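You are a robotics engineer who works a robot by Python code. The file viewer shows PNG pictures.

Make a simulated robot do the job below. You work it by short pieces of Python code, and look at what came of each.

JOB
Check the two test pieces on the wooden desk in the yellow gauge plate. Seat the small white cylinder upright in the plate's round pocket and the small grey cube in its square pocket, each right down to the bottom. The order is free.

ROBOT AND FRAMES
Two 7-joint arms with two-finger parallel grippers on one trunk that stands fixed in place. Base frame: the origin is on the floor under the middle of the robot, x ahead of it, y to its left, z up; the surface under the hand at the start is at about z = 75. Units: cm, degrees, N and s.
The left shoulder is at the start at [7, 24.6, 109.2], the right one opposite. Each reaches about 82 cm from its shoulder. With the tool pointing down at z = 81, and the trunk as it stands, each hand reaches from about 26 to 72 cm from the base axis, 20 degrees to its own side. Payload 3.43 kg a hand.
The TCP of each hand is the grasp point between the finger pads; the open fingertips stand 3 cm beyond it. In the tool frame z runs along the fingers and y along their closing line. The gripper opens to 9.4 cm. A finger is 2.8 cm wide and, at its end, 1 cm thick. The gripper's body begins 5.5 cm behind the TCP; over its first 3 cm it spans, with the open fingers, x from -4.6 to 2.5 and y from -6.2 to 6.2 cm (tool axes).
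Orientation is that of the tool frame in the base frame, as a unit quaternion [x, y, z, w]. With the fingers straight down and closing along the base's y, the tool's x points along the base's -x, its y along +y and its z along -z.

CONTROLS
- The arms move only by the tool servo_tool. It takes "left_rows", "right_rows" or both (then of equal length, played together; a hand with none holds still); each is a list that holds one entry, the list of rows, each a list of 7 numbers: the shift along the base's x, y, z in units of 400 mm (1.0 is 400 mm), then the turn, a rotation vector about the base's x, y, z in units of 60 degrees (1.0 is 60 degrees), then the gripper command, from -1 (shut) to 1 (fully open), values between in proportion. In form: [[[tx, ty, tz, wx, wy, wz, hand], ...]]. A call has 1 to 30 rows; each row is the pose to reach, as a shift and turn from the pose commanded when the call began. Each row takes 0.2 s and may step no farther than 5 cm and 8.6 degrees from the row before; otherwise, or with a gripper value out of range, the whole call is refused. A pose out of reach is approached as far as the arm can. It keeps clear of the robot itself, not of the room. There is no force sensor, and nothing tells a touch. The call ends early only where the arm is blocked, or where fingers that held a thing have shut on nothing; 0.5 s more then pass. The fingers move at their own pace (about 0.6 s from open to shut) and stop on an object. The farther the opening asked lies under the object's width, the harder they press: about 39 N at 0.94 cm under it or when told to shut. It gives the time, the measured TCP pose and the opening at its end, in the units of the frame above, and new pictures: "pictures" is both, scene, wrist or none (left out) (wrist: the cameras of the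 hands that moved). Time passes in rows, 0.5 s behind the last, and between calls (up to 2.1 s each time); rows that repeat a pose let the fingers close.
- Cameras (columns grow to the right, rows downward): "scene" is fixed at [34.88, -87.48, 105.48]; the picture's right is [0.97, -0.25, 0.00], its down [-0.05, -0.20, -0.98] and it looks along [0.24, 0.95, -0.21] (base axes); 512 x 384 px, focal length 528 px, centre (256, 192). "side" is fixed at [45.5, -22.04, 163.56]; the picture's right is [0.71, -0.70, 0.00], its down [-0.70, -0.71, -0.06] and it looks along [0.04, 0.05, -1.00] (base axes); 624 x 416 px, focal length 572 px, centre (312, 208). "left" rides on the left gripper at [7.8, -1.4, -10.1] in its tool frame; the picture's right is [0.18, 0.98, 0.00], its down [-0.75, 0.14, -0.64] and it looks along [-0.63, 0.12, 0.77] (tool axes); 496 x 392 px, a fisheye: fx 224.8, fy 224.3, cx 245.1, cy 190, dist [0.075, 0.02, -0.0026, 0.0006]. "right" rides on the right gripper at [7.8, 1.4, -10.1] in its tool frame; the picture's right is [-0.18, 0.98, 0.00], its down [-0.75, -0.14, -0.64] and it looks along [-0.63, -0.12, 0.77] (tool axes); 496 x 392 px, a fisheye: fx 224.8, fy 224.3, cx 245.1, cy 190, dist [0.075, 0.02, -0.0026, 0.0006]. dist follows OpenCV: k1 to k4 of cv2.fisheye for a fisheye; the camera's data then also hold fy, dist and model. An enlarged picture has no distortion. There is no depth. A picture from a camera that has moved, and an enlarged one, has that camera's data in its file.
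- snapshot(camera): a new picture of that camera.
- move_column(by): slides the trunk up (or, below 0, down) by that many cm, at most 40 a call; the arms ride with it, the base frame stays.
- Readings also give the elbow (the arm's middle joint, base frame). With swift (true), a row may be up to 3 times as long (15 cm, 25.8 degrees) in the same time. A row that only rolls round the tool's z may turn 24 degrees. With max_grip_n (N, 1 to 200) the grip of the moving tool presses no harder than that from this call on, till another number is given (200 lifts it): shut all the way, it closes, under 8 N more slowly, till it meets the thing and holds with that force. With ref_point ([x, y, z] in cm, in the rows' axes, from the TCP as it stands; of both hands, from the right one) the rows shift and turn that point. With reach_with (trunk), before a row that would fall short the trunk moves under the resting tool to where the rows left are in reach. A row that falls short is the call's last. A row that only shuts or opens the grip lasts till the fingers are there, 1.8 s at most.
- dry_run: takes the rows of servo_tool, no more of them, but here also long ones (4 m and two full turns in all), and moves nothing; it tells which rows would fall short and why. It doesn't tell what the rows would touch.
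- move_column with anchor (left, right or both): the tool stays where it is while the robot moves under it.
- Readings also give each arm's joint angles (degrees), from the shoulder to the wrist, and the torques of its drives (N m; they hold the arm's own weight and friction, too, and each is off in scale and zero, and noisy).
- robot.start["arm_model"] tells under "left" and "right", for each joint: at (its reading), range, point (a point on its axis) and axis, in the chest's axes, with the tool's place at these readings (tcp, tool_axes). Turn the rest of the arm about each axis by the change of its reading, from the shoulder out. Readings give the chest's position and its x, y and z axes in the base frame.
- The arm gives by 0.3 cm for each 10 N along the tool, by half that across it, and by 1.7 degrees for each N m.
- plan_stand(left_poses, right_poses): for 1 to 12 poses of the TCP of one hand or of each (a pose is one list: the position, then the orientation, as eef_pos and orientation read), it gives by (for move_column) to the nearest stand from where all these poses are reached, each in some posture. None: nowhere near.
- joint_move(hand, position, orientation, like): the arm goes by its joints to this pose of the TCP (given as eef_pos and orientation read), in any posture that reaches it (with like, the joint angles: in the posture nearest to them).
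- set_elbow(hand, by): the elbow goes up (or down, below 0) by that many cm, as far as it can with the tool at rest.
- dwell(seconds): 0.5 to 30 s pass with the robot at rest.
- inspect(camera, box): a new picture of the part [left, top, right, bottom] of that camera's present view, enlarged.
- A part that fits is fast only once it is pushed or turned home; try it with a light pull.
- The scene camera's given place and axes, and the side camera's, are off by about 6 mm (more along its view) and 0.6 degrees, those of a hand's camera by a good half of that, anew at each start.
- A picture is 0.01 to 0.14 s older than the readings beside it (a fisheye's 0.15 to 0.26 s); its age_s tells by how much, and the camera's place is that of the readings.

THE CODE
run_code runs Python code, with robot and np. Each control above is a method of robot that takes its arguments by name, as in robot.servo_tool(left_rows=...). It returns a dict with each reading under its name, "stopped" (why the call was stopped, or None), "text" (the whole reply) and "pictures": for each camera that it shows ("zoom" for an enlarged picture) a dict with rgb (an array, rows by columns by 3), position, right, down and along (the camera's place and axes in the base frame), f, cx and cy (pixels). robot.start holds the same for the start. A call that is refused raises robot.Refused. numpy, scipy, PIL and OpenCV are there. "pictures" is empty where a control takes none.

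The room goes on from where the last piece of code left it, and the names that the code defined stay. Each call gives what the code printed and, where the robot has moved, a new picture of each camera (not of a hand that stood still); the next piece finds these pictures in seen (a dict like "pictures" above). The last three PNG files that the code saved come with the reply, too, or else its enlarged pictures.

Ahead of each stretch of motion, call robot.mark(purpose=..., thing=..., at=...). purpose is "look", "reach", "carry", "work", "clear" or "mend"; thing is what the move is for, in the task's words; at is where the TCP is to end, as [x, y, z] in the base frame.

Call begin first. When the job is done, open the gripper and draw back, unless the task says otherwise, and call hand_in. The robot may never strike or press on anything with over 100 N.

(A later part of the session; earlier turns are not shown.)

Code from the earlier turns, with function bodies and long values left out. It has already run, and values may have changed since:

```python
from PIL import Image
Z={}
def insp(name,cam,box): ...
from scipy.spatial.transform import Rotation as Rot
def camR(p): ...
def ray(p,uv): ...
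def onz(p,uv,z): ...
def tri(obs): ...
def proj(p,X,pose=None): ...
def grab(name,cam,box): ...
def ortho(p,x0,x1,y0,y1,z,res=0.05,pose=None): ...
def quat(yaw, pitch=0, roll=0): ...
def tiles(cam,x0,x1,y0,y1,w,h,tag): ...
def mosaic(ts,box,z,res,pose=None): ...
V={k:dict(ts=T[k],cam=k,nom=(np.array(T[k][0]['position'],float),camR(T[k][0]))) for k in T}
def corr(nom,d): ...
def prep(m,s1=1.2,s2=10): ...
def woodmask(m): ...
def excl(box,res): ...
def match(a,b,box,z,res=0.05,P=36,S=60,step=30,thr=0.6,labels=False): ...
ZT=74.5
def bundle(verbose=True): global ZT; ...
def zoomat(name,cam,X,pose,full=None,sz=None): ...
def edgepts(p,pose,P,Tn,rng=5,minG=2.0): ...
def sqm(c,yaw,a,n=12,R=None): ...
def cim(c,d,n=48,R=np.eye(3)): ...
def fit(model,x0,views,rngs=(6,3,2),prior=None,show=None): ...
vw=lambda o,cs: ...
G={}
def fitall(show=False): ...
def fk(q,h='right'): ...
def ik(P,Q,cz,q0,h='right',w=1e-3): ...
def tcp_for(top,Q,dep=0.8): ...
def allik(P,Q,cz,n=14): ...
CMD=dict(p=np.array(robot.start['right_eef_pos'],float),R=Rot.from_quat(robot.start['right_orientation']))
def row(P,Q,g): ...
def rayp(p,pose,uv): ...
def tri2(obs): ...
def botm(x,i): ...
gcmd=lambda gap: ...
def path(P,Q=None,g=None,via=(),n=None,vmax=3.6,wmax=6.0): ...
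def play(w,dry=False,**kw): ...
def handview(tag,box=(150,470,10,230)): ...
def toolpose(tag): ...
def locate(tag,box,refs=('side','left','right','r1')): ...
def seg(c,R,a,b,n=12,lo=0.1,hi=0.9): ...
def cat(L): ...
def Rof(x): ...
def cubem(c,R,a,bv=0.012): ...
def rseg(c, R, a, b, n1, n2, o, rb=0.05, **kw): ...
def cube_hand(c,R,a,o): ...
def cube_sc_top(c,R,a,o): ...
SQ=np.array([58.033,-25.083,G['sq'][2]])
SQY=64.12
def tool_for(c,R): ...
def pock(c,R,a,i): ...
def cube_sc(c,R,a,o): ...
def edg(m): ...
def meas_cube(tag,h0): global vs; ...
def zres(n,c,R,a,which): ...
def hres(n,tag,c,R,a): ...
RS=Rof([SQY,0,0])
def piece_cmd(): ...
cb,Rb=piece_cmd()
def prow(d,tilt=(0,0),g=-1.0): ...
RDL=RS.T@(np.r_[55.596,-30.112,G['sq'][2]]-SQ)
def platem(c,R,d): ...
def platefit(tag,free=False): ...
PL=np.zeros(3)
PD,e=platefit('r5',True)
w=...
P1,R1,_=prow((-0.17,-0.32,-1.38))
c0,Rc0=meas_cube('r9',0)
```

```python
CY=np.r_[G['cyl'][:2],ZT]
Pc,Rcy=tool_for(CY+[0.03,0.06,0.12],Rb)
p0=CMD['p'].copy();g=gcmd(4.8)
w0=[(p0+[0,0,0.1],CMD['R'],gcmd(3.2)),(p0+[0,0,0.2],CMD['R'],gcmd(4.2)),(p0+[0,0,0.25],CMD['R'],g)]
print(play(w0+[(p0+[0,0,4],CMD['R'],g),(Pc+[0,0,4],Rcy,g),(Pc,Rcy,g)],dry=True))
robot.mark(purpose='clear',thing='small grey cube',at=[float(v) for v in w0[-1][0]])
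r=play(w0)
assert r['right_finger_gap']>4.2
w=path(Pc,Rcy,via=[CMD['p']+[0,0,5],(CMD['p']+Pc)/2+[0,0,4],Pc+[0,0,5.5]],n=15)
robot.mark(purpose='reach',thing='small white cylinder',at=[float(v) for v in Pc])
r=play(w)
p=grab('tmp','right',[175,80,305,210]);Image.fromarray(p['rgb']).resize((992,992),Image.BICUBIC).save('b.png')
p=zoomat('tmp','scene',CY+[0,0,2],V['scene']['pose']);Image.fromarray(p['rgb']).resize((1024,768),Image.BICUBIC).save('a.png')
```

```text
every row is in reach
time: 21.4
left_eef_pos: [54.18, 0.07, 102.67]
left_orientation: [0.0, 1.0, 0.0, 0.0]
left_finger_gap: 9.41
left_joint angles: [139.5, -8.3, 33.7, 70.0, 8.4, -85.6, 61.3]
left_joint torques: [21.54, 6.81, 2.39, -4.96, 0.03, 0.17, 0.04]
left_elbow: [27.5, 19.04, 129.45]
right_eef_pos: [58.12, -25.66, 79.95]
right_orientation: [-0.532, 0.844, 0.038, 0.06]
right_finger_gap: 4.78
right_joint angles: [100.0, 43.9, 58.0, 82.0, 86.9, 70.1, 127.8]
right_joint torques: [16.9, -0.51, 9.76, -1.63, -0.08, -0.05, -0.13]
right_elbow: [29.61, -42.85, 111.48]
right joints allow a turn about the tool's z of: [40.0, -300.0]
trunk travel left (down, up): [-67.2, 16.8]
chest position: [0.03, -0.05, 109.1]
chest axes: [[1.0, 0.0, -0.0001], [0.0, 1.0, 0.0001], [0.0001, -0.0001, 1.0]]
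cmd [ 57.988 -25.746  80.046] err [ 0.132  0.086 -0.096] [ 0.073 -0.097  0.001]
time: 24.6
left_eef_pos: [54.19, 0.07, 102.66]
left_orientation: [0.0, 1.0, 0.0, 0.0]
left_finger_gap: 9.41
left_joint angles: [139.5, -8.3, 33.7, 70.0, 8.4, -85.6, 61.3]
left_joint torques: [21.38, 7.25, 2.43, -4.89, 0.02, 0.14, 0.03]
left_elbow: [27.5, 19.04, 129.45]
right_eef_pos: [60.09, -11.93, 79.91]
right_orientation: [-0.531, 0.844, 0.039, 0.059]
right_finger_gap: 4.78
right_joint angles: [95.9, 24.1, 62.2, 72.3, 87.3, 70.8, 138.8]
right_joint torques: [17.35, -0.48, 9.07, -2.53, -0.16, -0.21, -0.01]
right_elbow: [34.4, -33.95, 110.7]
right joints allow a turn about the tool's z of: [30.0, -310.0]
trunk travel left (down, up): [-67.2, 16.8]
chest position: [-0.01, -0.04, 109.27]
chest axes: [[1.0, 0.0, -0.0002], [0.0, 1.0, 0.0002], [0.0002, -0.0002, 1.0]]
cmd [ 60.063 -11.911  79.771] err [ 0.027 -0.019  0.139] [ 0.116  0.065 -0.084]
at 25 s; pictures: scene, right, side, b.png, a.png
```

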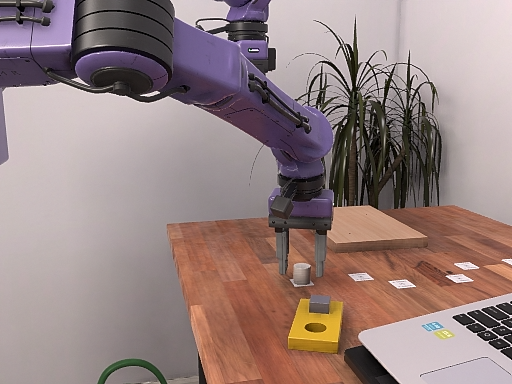

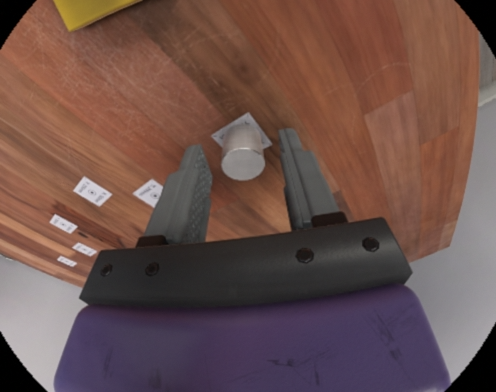

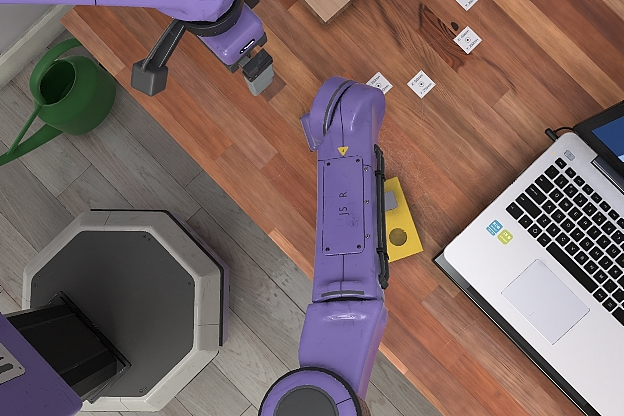

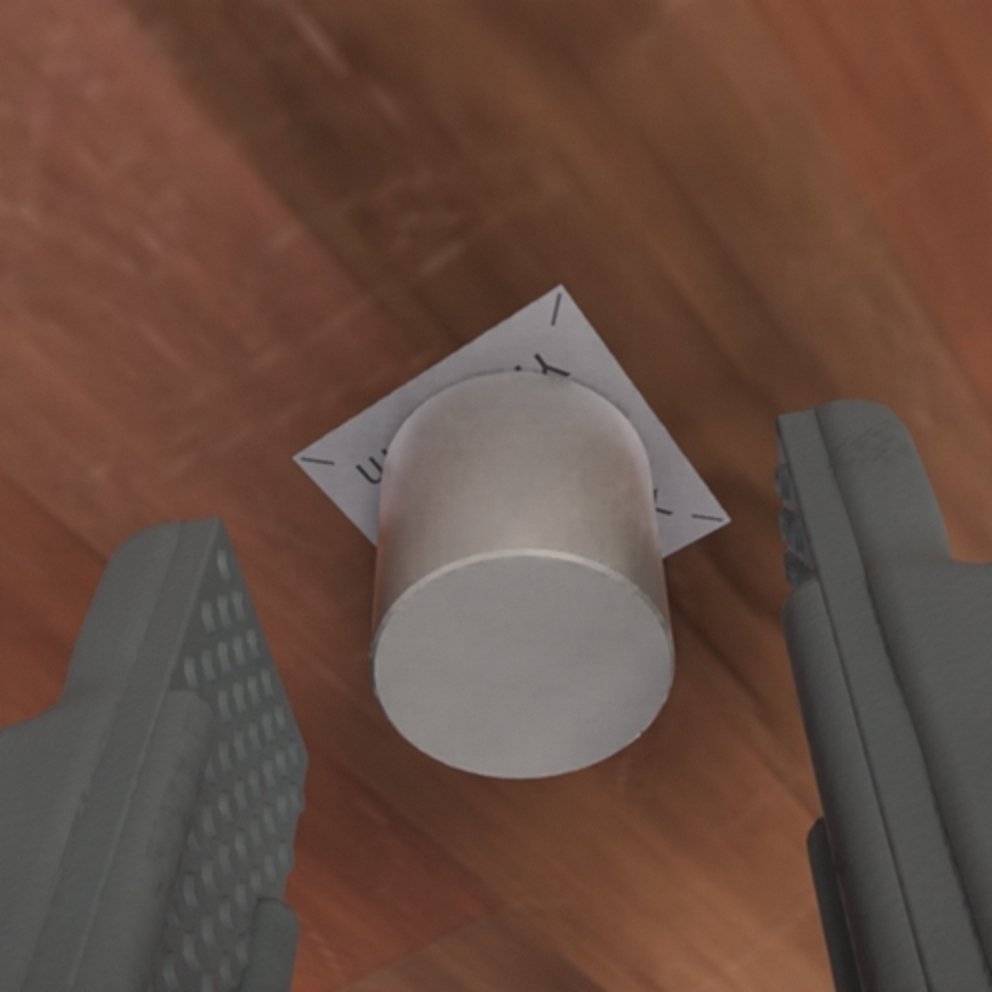

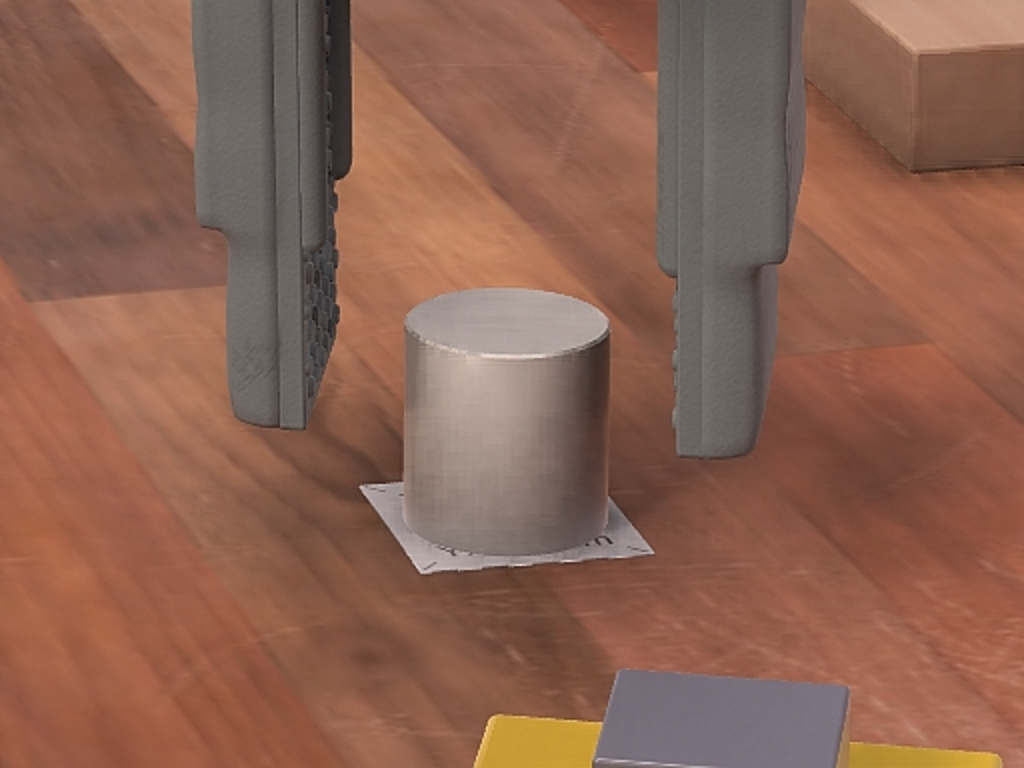

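```python
r=play([(CMD['p'],CMD['R'],-1.0)],max_grip_n=25)
handview('s1',(60,440,10,220));locate('s1',(44,78,-22,4))
grab('s1_r','right',[195,100,285,190]);zoomat('s1_sc','scene',CY+[0,0,2],V['scene']['pose'])
def cylm(c,R,D,H,o,rb=0.05,side=(.06,.45),amax=75,top=55):
    v=R.T@(o-c);a0=np.arctan2(v[1],v[0]);L=[]
    for zz,sg,ang in ((rb,-1,a0+np.radians(np.linspace(-amax,amax,24))),(H-rb,1,a0+np.pi+np.radians(np.linspace(-top,top,18)))):
        e=np.c_[np.cos(ang),np.sin(ang),0*ang];t=np.c_[-np.sin(ang),np.cos(ang),0*ang]
        q=(D/2-rb)*e+[0,0,zz];m=np.cross(t,v-q);m/=np.linalg.norm(m,axis=1)[:,None];m*=np.sign((m*(e+[0,0,sg])).sum(1))[:,None]
        L.append((c+(q+rb*m)@R.T,t@R.T))
    b=np.arccos(D/2/np.hypot(*v[:2]))
    for a in (a0-b,a0+b):
        q=D/2*np.array([np.cos(a),np.sin(a),0]);L.append(seg(c,R,q,q+[0,0,H],n=10,lo=side[0],hi=side[1]))
    return cat(L)
vs=[(Z['s1_r'],V['s1']['pose']),(Z['s1_sc'],V['scene']['pose'])]
print(fit(lambda x,i:cylm(x[:3],Rof([SQY,x[3],x[4]]),x[5],x[6],vs[i][1][0]),np.r_[CY,0,0,2.73,2.78],vs,rngs=(8,4,2),show='a.png'))
xcy,e=fit(lambda x,i:cylm(x[:3],RS,x[3],x[4],vs[i][1][0]),np.r_[CY,2.73,2.78],vs,rngs=(8,4,2));print(xcy,e)
RD=SQ+RS@np.r_[PL[:2],0]+Rof([SQY+PL[2],0,0])@RDL;print(RD)
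vr=[(zoomat('s1_rd'+c,c,RD,V[c]['pose']),V[c]['pose']) for c in ('side','scene')]
print(fit(lambda x,i:cim(x[:3],x[3]),np.r_[RD,2.755],vr,show='b.png'))
```

```text
time: 25.9
left_eef_pos: [54.18, 0.08, 102.66]
left_orientation: [0.0, 1.0, 0.0, 0.0]
left_finger_gap: 9.41
left_joint angles: [139.5, -8.3, 33.7, 70.0, 8.4, -85.6, 61.3]
left_joint torques: [21.44, 6.78, 2.42, -4.96, 0.03, 0.14, 0.05]
left_elbow: [27.5, 19.04, 129.45]
right_eef_pos: [60.13, -12.07, 79.74]
right_orientation: [-0.531, 0.844, 0.039, 0.059]
right_finger_gap: 2.6
right_joint angles: [95.7, 24.0, 62.2, 72.1, 87.4, 70.8, 138.6]
right_joint torques: [17.63, -0.37, 9.33, -2.9, -0.07, -0.15, -0.05]
right_elbow: [34.4, -33.95, 110.7]
right joints allow a turn about the tool's z of: [30.0, -310.0]
trunk travel left (down, up): [-67.2, 16.8]
chest position: [-0.03, -0.03, 109.27]
chest axes: [[1.0, 0.0, -0.0001], [0.0, 1.0, 0.0001], [0.0001, -0.0001, 1.0]]
cmd [ 60.063 -11.911  79.771] err [ 0.067 -0.159 -0.031] [ 0.116  0.065 -0.084]
s1 n {'side': 194, 'left': 175, 'right': 150, 'r1': 100} res 0.31 tool [ 60.007 -12.04   79.802] -cmd [-0.056 -0.129  0.031] [-0.    -0.037  0.118]
(array([ 60.395, -11.432,  74.942,  -0.524,  -2.129,   2.749,   2.858]), 0.5656492433109974)
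[ 60.347 -11.499  75.022   2.732   2.808] 0.6179384103600731
[ 55.816 -30.386  76.634]
(array([ 55.817, -30.384,  76.631,   2.757]), 0.19577873121519063)
at 26 s; pictures: scene, right, side, a.png, b.png
```

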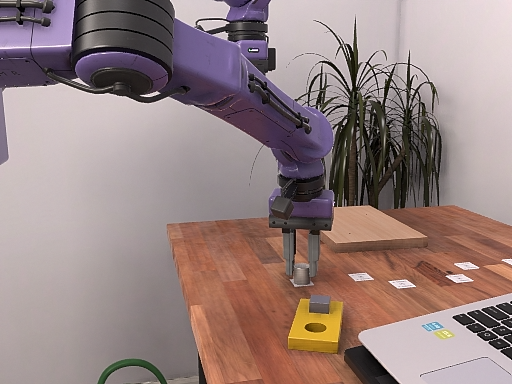

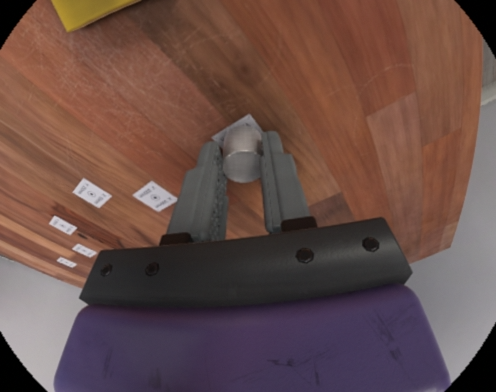

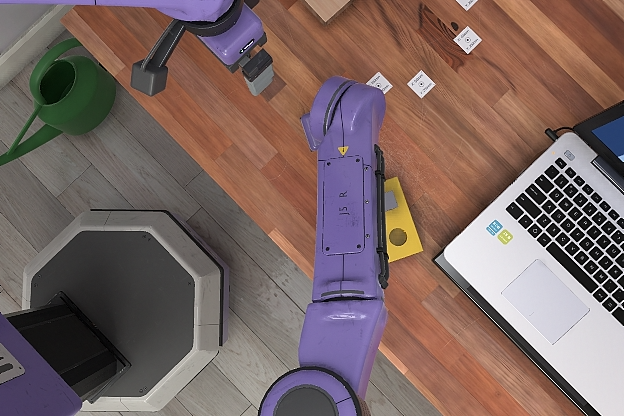

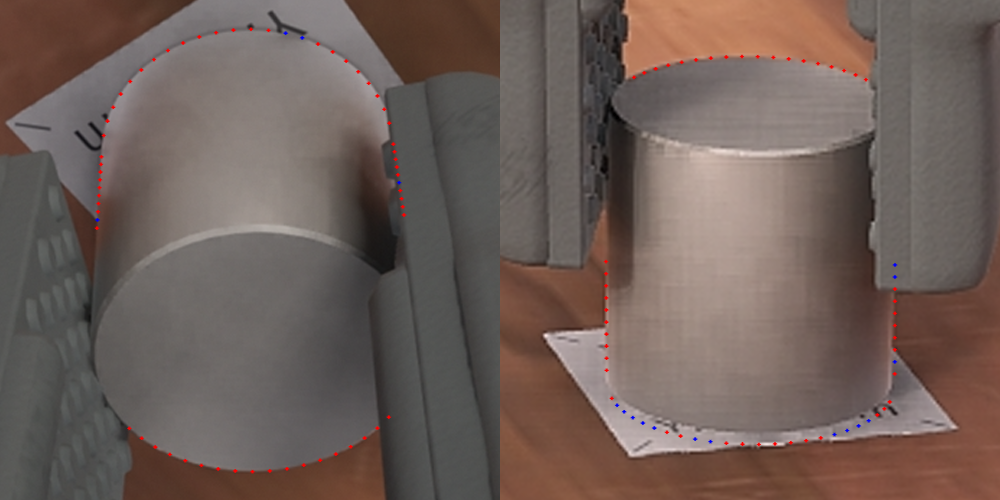

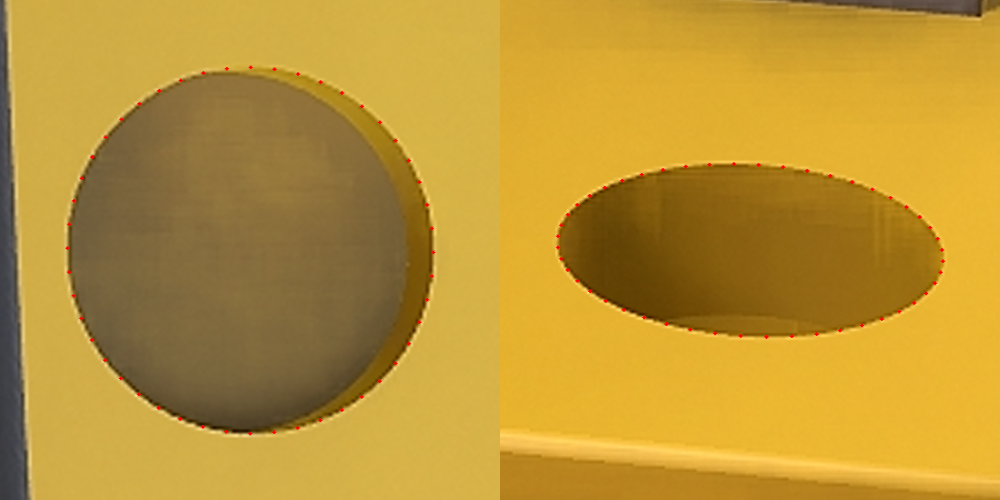

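```python
tp,Rw=toolpose('s1');RD=np.array([55.817,-30.384,76.632])
HOLD=(Rw.T@(np.r_[60.343,-11.505,75.035]-tp),Rw.T@RS)
cb=RD+[0.04,0.07,-0.02];Rb=RS
P1,R1,_=prow((0.3,0,0.4),(0,-6))
w=path(P1,R1,via=[CMD['p']+[0,0,6.5],P1+[0.3,1,4.5],P1+[0,0,4.5]],n=17)
B=np.array([P+R.as_matrix()@HOLD[0] for P,R,g in w]);dc=np.hypot(B[:,0]-58.24,B[:,1]+25.34);print(np.c_[B,dc])
assert B[dc<3.8,2].min()>79.0
t=play(w,dry=True);assert 'every row' in t
robot.mark(purpose='carry',thing='small white cylinder',at=[float(v) for v in prow((0,0,-1.2))[0]])
r=play(w);robot.dwell(seconds=0.5)
def meas_cyl(tag,full=True):
    global vs
    handview(tag,(60,440,10,220));locate(tag,(42,72,-50,-14));ps=V[tag]['pose']
    grab(tag+'_r','right',[195,100,285,190]);zoomat(tag+'_sc','scene',RD+[0,0,1.3],V['scene']['pose'])
    vs=[(Z[tag+'_r'],ps),(Z[tag+'_sc'],V['scene']['pose'])]
    tp,Rw=toolpose(tag);c0=tp+Rw@HOLD[0];R0=Rw@HOLD[1];print('by hold',RS.T@(c0-RD),Rot.from_matrix(R0).as_euler('ZXY',degrees=True))
    if full:
        x,e=fit(lambda x,i:cylm(x[:3],R0,x[3],x[4],vs[i][1][0],side=(.06,.3)),np.r_[c0,2.73,2.79],vs,rngs=(5,3,2),show='a.png');print(x,e,RS.T@(x[:3]-RD))
    Image.fromarray(Z[tag+'_sc']['rgb']).resize((1024,768),Image.BICUBIC).save('b.png')
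    Image.fromarray(Z[tag+'_r']['rgb']).resize((992,992),Image.BICUBIC).save('c.png')
meas_cyl('s2')
```

```text
[[ 60.397 -11.382  75.246  14.124]
 [ 60.371 -11.503  75.92   14.   ]
 [ 60.263 -11.976  76.864  13.517]
 [ 60.042 -12.927  77.836  12.544]
 [ 59.724 -14.287  78.691  11.152]
 [ 59.335 -15.943  79.395   9.46 ]
 [ 58.899 -17.798  79.954   7.571]
 [ 58.434 -19.772  80.374   5.571]
 [ 57.956 -21.797  80.661   3.555]
 [ 57.48  -23.806  80.809   1.712]
 [ 57.021 -25.734  80.799   1.281]
 [ 56.598 -27.505  80.578   2.718]
 [ 56.241 -28.986  80.012   4.158]
 [ 56.035 -29.832  78.976   5.004]
 [ 55.988 -30.031  77.937   5.204]
 [ 55.986 -30.047  77.253   5.219]
 [ 55.988 -30.044  77.012   5.215]]
time: 29.7
left_eef_pos: [54.18, 0.06, 102.66]
left_orientation: [0.0, 1.0, 0.0, 0.0]
left_finger_gap: 9.41
left_joint angles: [139.5, -8.3, 33.7, 70.0, 8.4, -85.6, 61.3]
left_joint torques: [21.36, 6.55, 2.37, -5.05, 0.04, 0.1, 0.05]
left_elbow: [27.5, 19.04, 129.45]
right_eef_pos: [55.44, -31.05, 81.52]
right_orientation: [-0.529, 0.84, 0.067, 0.105]
right_finger_gap: 2.6
right_joint angles: [102.9, 57.7, 58.2, 89.8, 88.4, 68.3, 121.2]
right_joint torques: [14.26, -1.79, 10.22, -1.51, -0.1, -0.2, -0.03]
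right_elbow: [24.66, -47.95, 111.72]
right joints allow a turn about the tool's z of: [50.0, -290.0]
trunk travel left (down, up): [-67.2, 16.8]
chest position: [-0.03, -0.05, 109.27]
chest axes: [[1.0, 0.0, -0.0001], [0.0, 1.0, 0.0003], [0.0001, -0.0003, 1.0]]
cmd [ 55.436 -31.024  81.688] err [ 0.004 -0.026 -0.168] [ 0.266 -0.026 -0.156]
s2 n {'side': 103, 'left': 100, 'right': 103, 'r1': 47} res 0.3 tool [ 55.399 -31.06   81.757] -cmd [-0.038 -0.036  0.07 ] [0.101 0.04  0.081]
by hold [0.338 0.021 0.451] [64.201  0.08  -6.073]
[ 55.965 -30.043  77.048   2.742   2.801] 0.37121767675579415 [0.371 0.015 0.416]
at 30 s; pictures: scene, right, side, a.png, b.png, c.png
```

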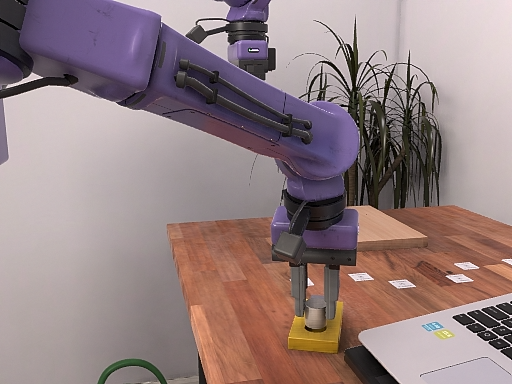

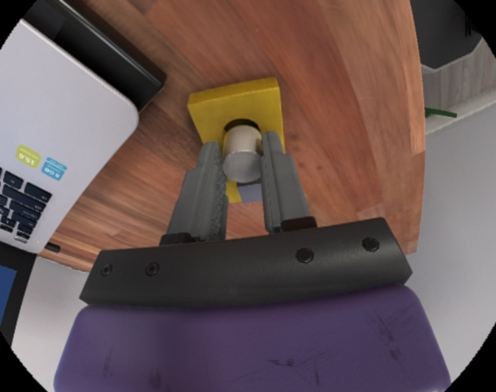

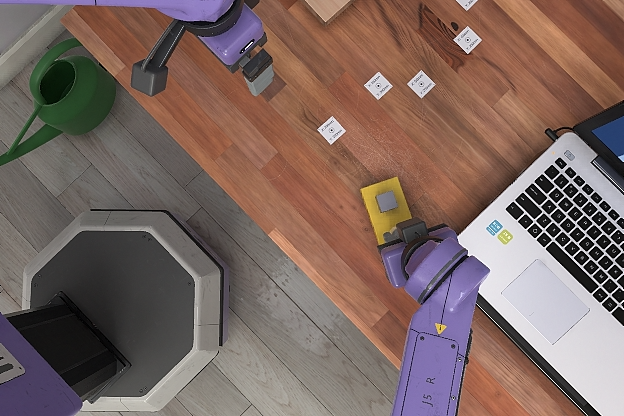

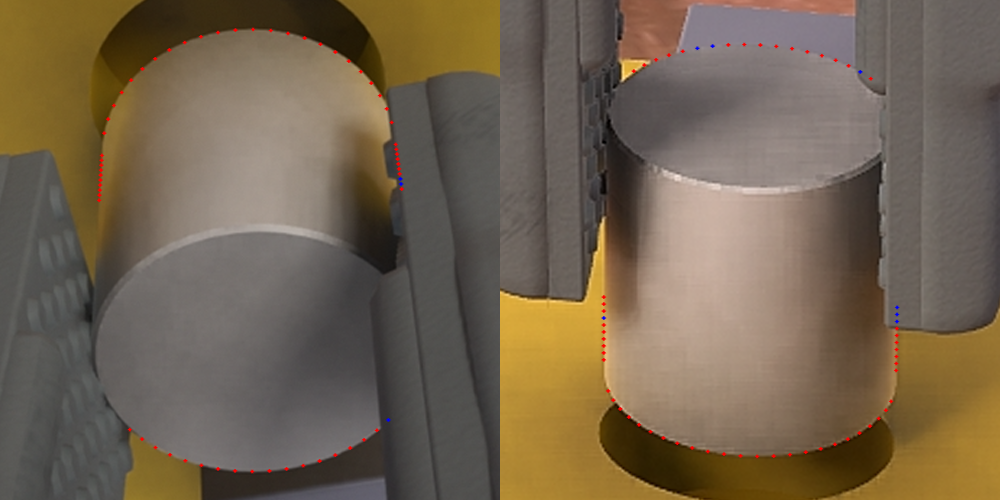

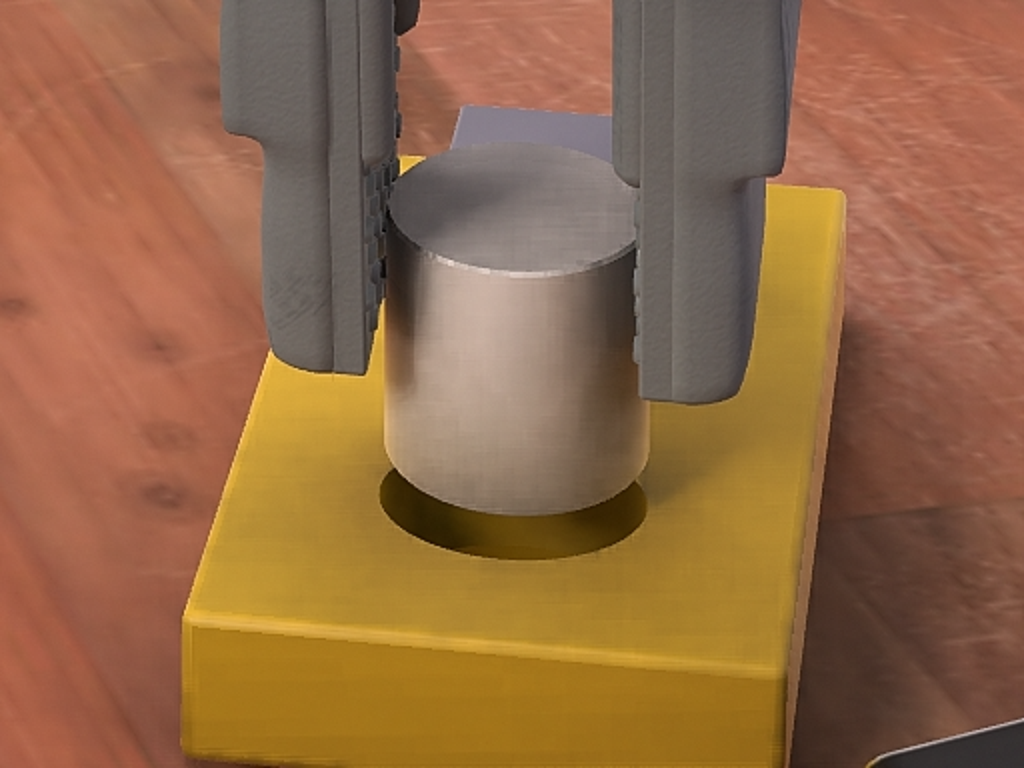

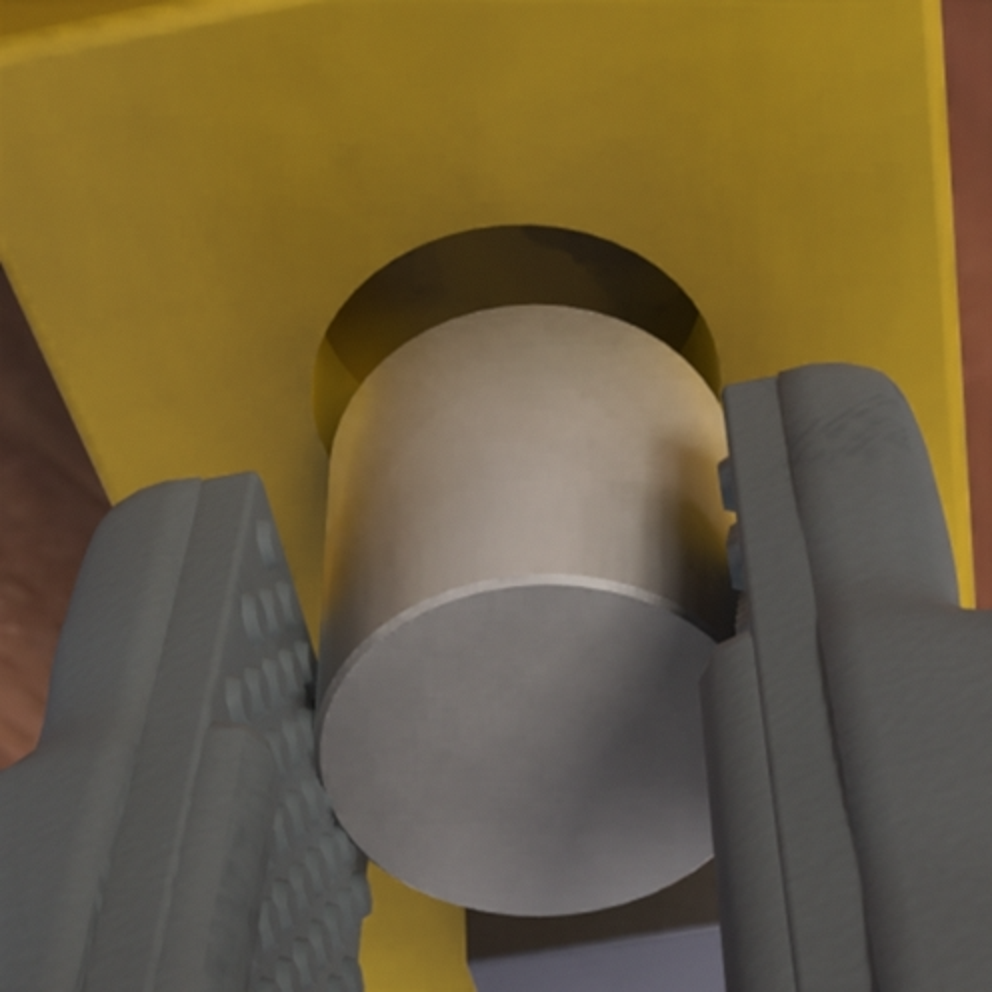

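```python
cb=cb-RS@[0.06,0.018,0.025]
w=[prow((x,0,z),(0,-t)) for x,z,t in [(0.31,0.3,6),(0.22,0.14,6),(0.13,0.075,6),(0.04,0.055,6),(-0.04,0.04,6),(-0.11,0.01,6),(-0.16,-0.05,6),(-0.2,-0.13,5.3),(-0.23,-0.2,4),(-0.25,-0.28,2.5),(-0.26,-0.37,1.1),(-0.26,-0.48,0)]]
robot.mark(purpose='work',thing='small white cylinder',at=[float(v) for v in prow((-0.26,0,-1.2))[0]])
r=play(w)
meas_cyl('s3',False)
```

```text
time: 33.0
left_eef_pos: [54.18, 0.06, 102.66]
left_orientation: [0.0, 1.0, 0.0, 0.0]
left_finger_gap: 9.41
left_joint angles: [139.5, -8.3, 33.7, 70.0, 8.4, -85.6, 61.3]
left_joint torques: [21.43, 6.95, 2.33, -4.98, 0.01, 0.14, 0.04]
left_elbow: [27.5, 19.04, 129.45]
right_eef_pos: [55.3, -31.12, 80.75]
right_orientation: [-0.532, 0.844, 0.037, 0.057]
right_finger_gap: 2.6
right_joint angles: [103.6, 53.7, 55.7, 88.1, 84.9, 71.6, 123.4]
right_joint torques: [15.43, -1.65, 10.19, -2.08, 0.05, -0.04, -0.14]
right_elbow: [25.8, -46.6, 111.76]
right joints allow a turn about the tool's z of: [50.0, -290.0]
trunk travel left (down, up): [-67.2, 16.8]
chest position: [-0.02, -0.04, 109.27]
chest axes: [[1.0, 0.0, -0.0001], [0.0, 1.0, 0.0002], [0.0001, -0.0002, 1.0]]
cmd [ 55.398 -31.145  80.874] err [-0.098  0.025 -0.124] [-0.206  0.169 -0.11 ]
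s3 n {'side': 101, 'left': 97, 'right': 102, 'r1': 44} res 0.31 tool [ 55.371 -31.216  80.884] -cmd [-0.027 -0.072  0.01 ] [0.169 0.052 0.03 ]
by hold [-0.305 -0.02  -0.514] [64.15   0.12  -0.129]
at 33 s; pictures: scene, right, side, b.png, c.png
```

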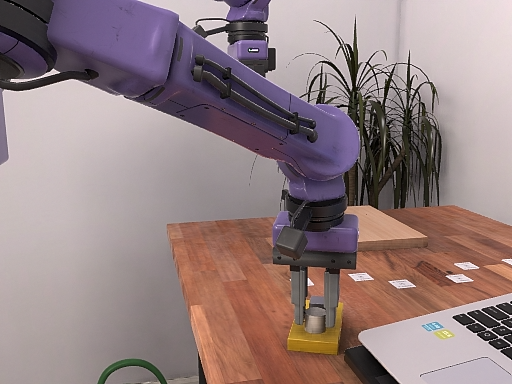

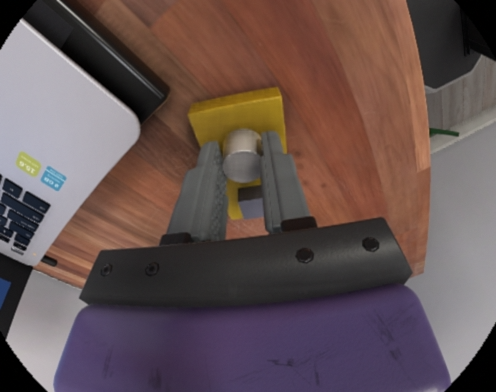

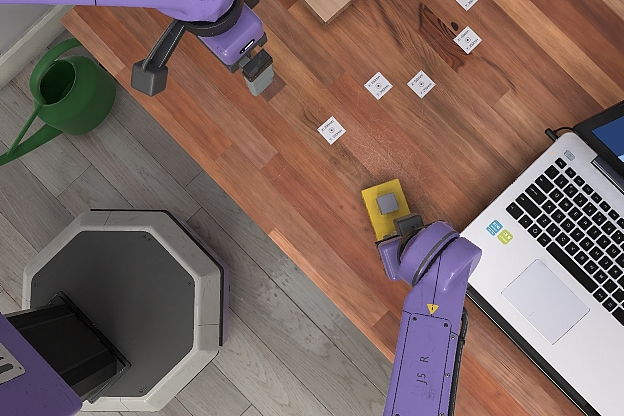

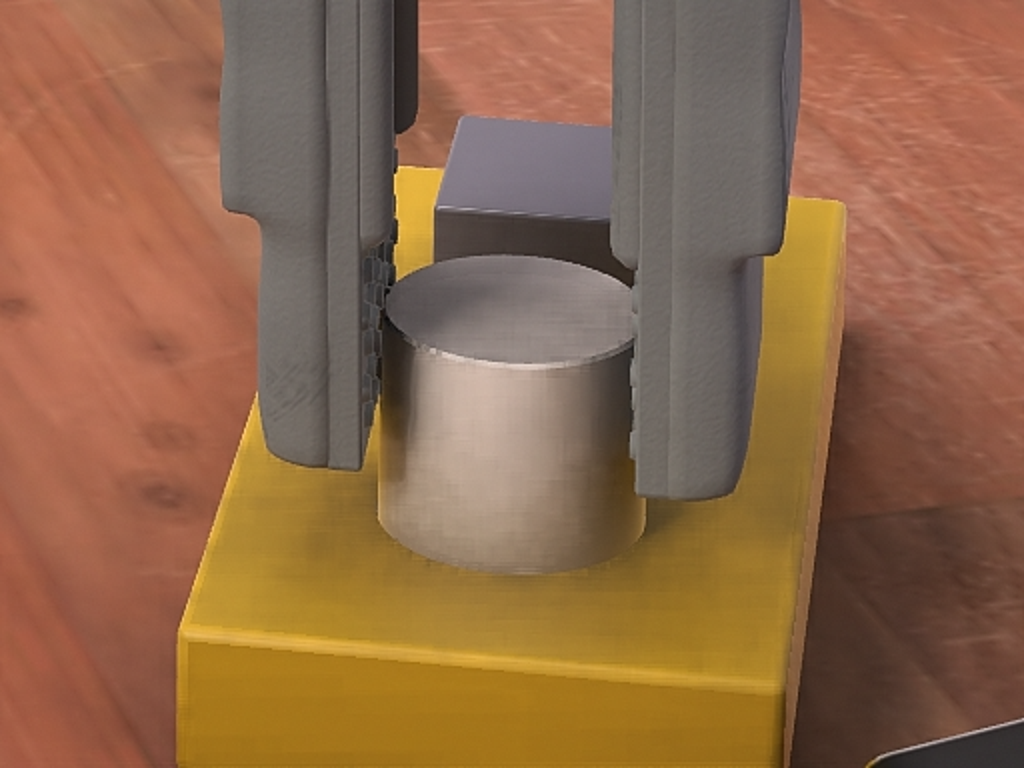

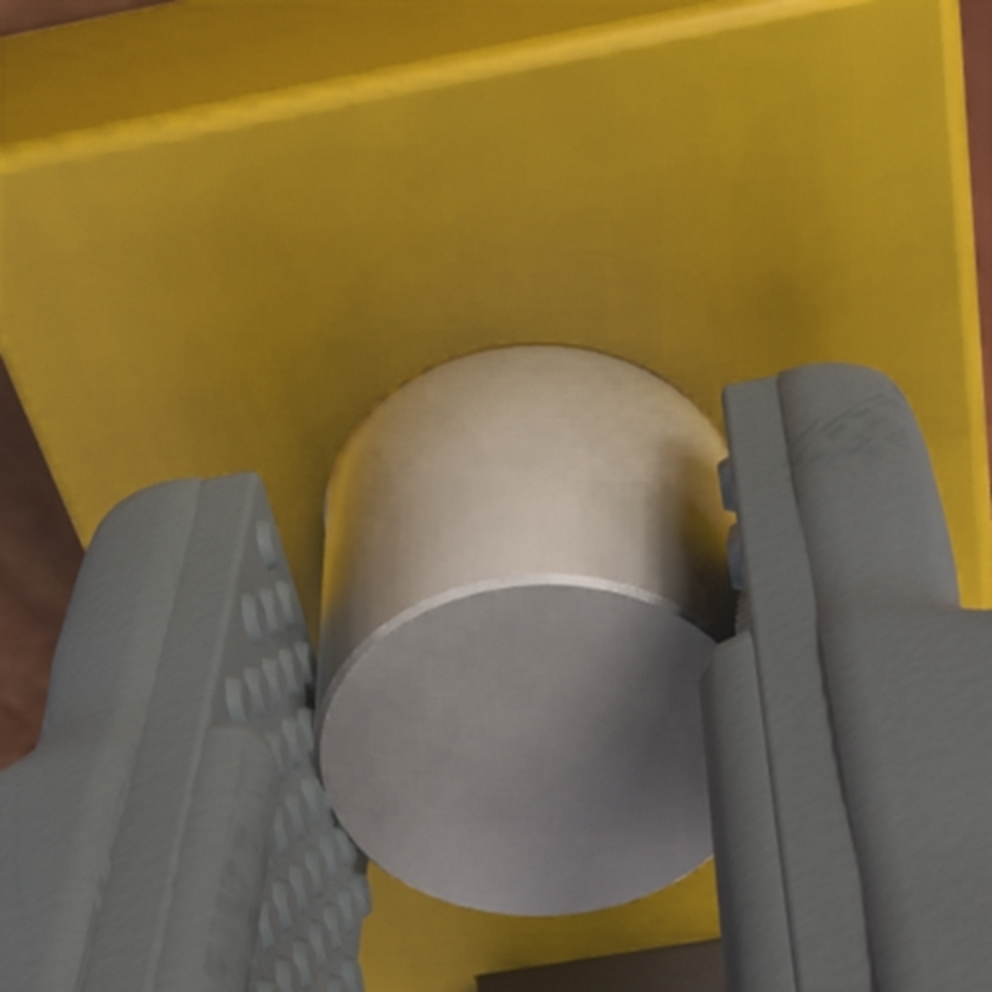

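```python
P1,R1,_=prow((-0.26,0,-1.38))
r=play(path(P1,R1,n=6))
meas_cyl('s4',False)
# depth of the round pocket, from an earlier picture
ps=V['r5']['pose']
def rb_(x,i):
    P,Tn=cim(np.array([55.596,-30.112,76.632-x[0]]),2.758,n=96,R=RS);k=np.r_[0:12,85:96];return P[k],Tn[k]
print('round depth',fit(rb_,[1.2],[(Z['r5_rd'],ps)],rngs=(5,2),show='a.png'))
```

```text
time: 34.4
left_eef_pos: [54.0, 0.11, 102.64]
left_orientation: [0.0, 1.0, 0.0, 0.0]
left_finger_gap: 9.41
left_joint angles: [139.5, -8.3, 33.7, 70.0, 8.4, -85.6, 61.3]
left_joint torques: [21.46, 6.79, 2.38, -4.97, 0.03, 0.19, 0.02]
left_elbow: [27.5, 19.04, 129.45]
right_eef_pos: [55.36, -31.13, 80.12]
right_orientation: [-0.532, 0.844, 0.038, 0.058]
right_finger_gap: 2.6
right_joint angles: [102.7, 53.5, 55.7, 87.7, 85.0, 70.6, 123.6]
right_joint torques: [12.86, -2.1, 8.84, -1.73, -0.08, -0.32, -0.11]
right_elbow: [26.32, -46.56, 111.93]
right joints allow a turn about the tool's z of: [50.0, -290.0]
trunk travel left (down, up): [-67.2, 16.8]
chest position: [0.16, -0.0, 109.28]
chest axes: [[1.0, -0.0001, 0.0004], [0.0001, 1.0, 0.0], [-0.0004, 0.0, 1.0]]
cmd [ 55.398 -31.145  79.974] err [-0.038  0.015  0.146] [-0.049  0.133 -0.108]
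s4 n {'side': 98, 'left': 94, 'right': 99, 'r1': 41} res 0.32 tool [ 55.332 -31.215  80.189] -cmd [-0.066 -0.07   0.215] [-0.048  0.11   0.032]
by hold [-0.339  0.012 -1.211] [64.152  0.078  0.091]
round depth (array([1.193]), 0.10701002779762571)
at 34 s; pictures: scene, right, side, b.png, c.png, a.png
```

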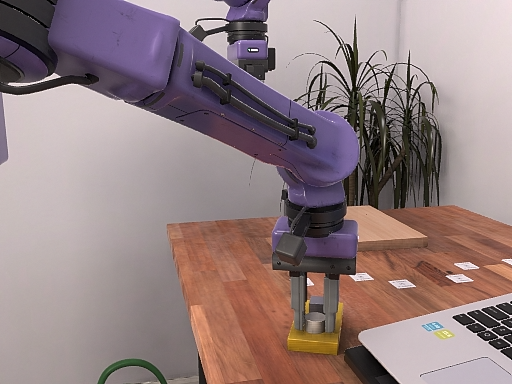

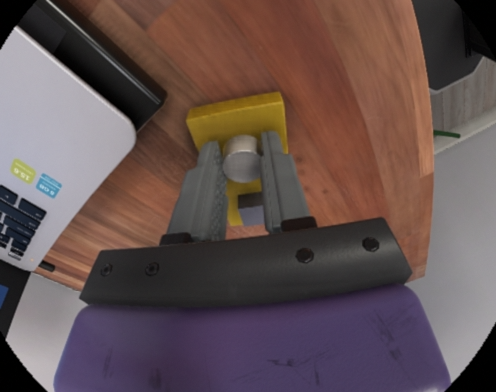

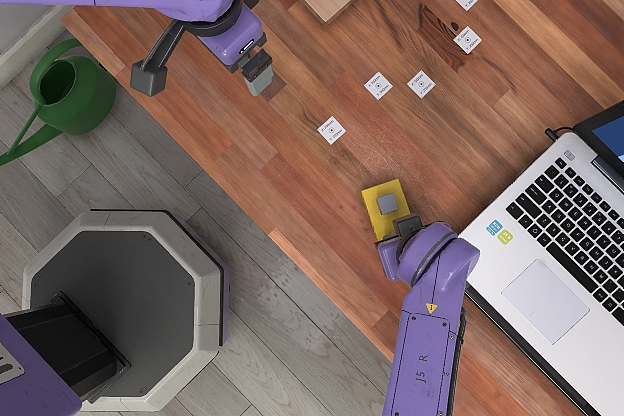

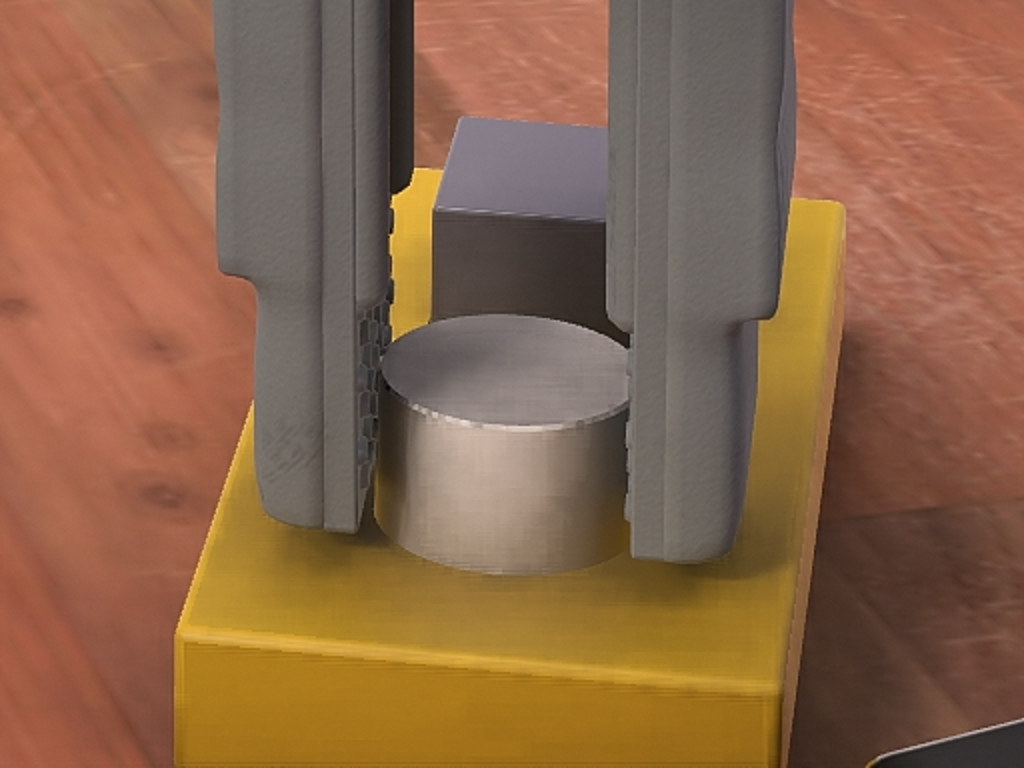

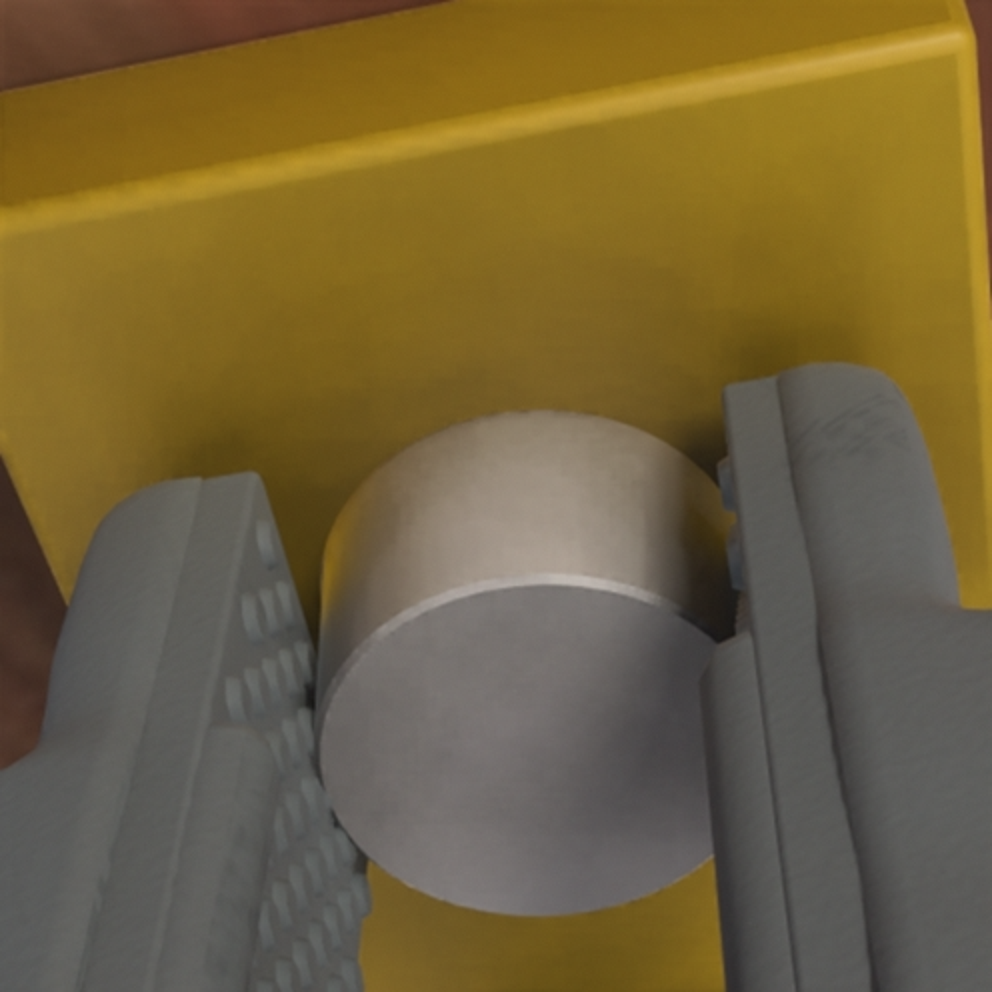

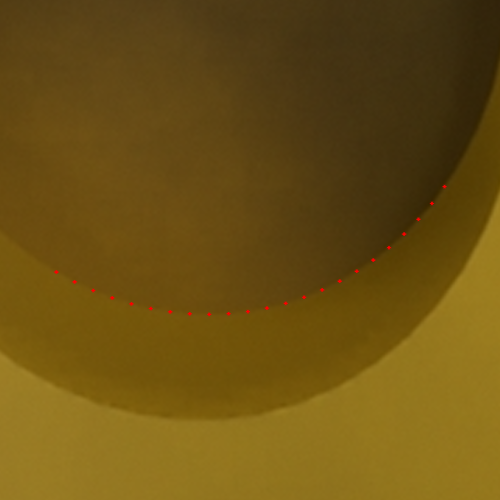

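```python
p0=CMD['p'].copy();Pe=p0+[-4,-6,16]
w0=[(p0+[0,0,0.1],CMD['R'],gcmd(3.4)),(p0+[0,0,0.2],CMD['R'],gcmd(4.2)),(p0+[0,0,0.22],CMD['R'],gcmd(4.8)),(p0+[0,0,0.25],CMD['R'],gcmd(5.2))]
sv=dict(CMD);CMD.update(p=w0[-1][0],g=w0[-1][2]);w=path(Pe,g=1.0,via=[p0+[0,0,10]],n=10);CMD.update(sv)
assert 'every row' in play(w0+w,dry=True)
robot.mark(purpose='clear',thing='small white cylinder',at=[float(v) for v in Pe])
r=play(w0+w)
cs=('side','scene','left')
Xc=RD+RS@[-0.32,0.01,1.59];Xq=Xc+Rof([64.4,0,0])@[5.59,0,-0.15]
v1=[(zoomat('e1'+c,c,Xc,V[c]['pose']),V[c]['pose']) for c in cs[:2]];v2=[(zoomat('e2'+c,c,Xq,V[c]['pose']),V[c]['pose']) for c in cs[:2]]
a,e=fit(lambda x,i:cim(x[:3],x[3]),np.r_[Xc,2.73],v1);print('cyl',a,e,'depth',76.632-(a[2]-(G['cyl'][2]-ZT)))
b,e=fit(lambda x,i:sqm(x[:3],x[3],x[4]),np.r_[Xq,64.3,2.62],v2);print('cube',b,e,'depth',76.632-(b[2]-(G['cu'][2]-ZT)))
insp('end_side','side',[340,178,444,272]);insp('end_scene','scene',[270,285,360,360])
```

```text
time: 37.6
left_eef_pos: [54.04, 0.1, 102.61]
left_orientation: [0.0, 1.0, 0.0, 0.0]
left_finger_gap: 9.41
left_joint angles: [139.5, -8.3, 33.7, 70.0, 8.4, -85.6, 61.3]
left_joint torques: [22.12, 6.51, 2.46, -4.9, 0.02, 0.18, 0.03]
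left_elbow: [27.5, 19.04, 129.45]
right_eef_pos: [51.44, -37.05, 95.86]
right_orientation: [-0.532, 0.844, 0.041, 0.06]
right_finger_gap: 9.31
right_joint angles: [127.7, 67.5, 52.7, 96.2, 79.6, 96.9, 109.4]
right_joint torques: [12.46, -5.81, 10.61, -2.36, -0.11, -0.07, -0.05]
right_elbow: [18.35, -50.68, 116.08]
right joints allow a turn about the tool's z of: [60.0, -280.0]
trunk travel left (down, up): [-67.2, 16.8]
chest position: [0.21, -0.03, 109.28]
chest axes: [[1.0, 0.0, -0.0001], [0.0, 1.0, 0.0002], [0.0001, -0.0002, 1.0]]
cmd [ 51.398 -37.145  95.974] err [ 0.042  0.095 -0.114] [ 0.363  0.123 -0.096]
cyl [ 55.646 -30.685  78.194   2.728] 0.5364620022830716 depth 1.218882914063684
cube [ 58.098 -25.688  78.067  64.324   2.633] 0.3955844754331059 depth 1.1882780011168563
end_side (416, 624, 3) {'position': array([ 45.5 , -22.04, 163.56]), 'right': array([ 0.715, -0.7  ,  0.   ]), 'down': array([-0.698, -0.713, -0.064]), 'along': array([ 0.045,  0.046, -0.998]), 'f': 2529.1, 'cx': -42.0, 'cy': 132.8, 'age_s': 0.024}
end_scene (384, 512, 3) {'position': array([ 34.88, -87.48, 105.48]), 'right': array([ 0.969, -0.248,  0.   ]), 'down': array([-0.052, -0.202, -0.978]), 'along': array([ 0.243,  0.948, -0.208]), 'f': 2700.9, 'cx': -46.1, 'cy': -476.2, 'age_s': 0.043}
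at 38 s; pictures: scene, right, side, end_side.png, end_scene.png
```

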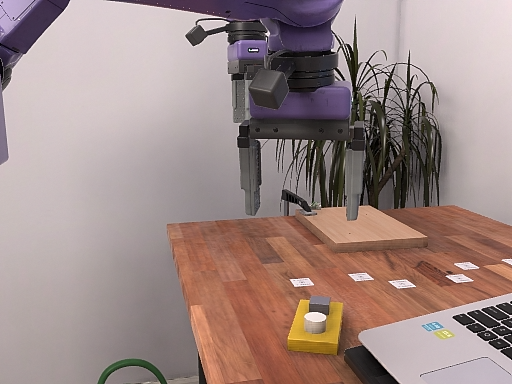

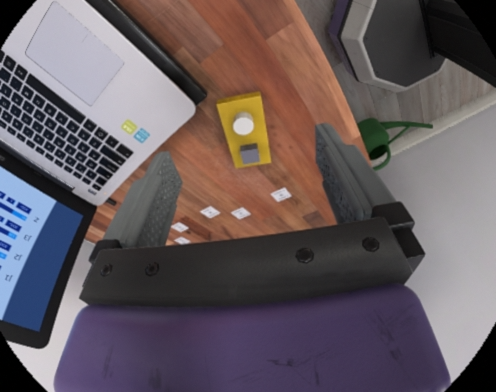

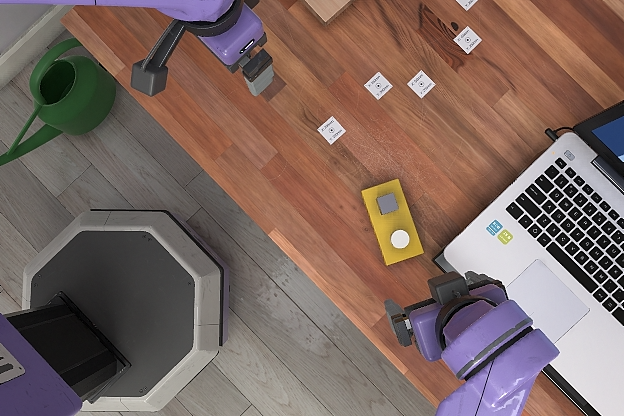

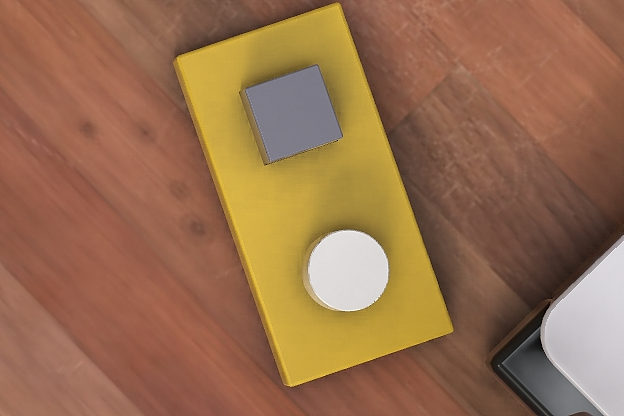

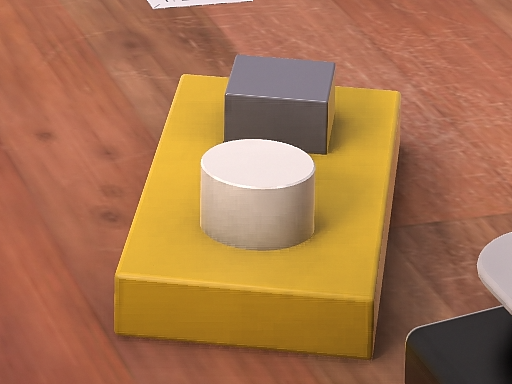

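Request:
hand_in()

```text
Handed in.
```

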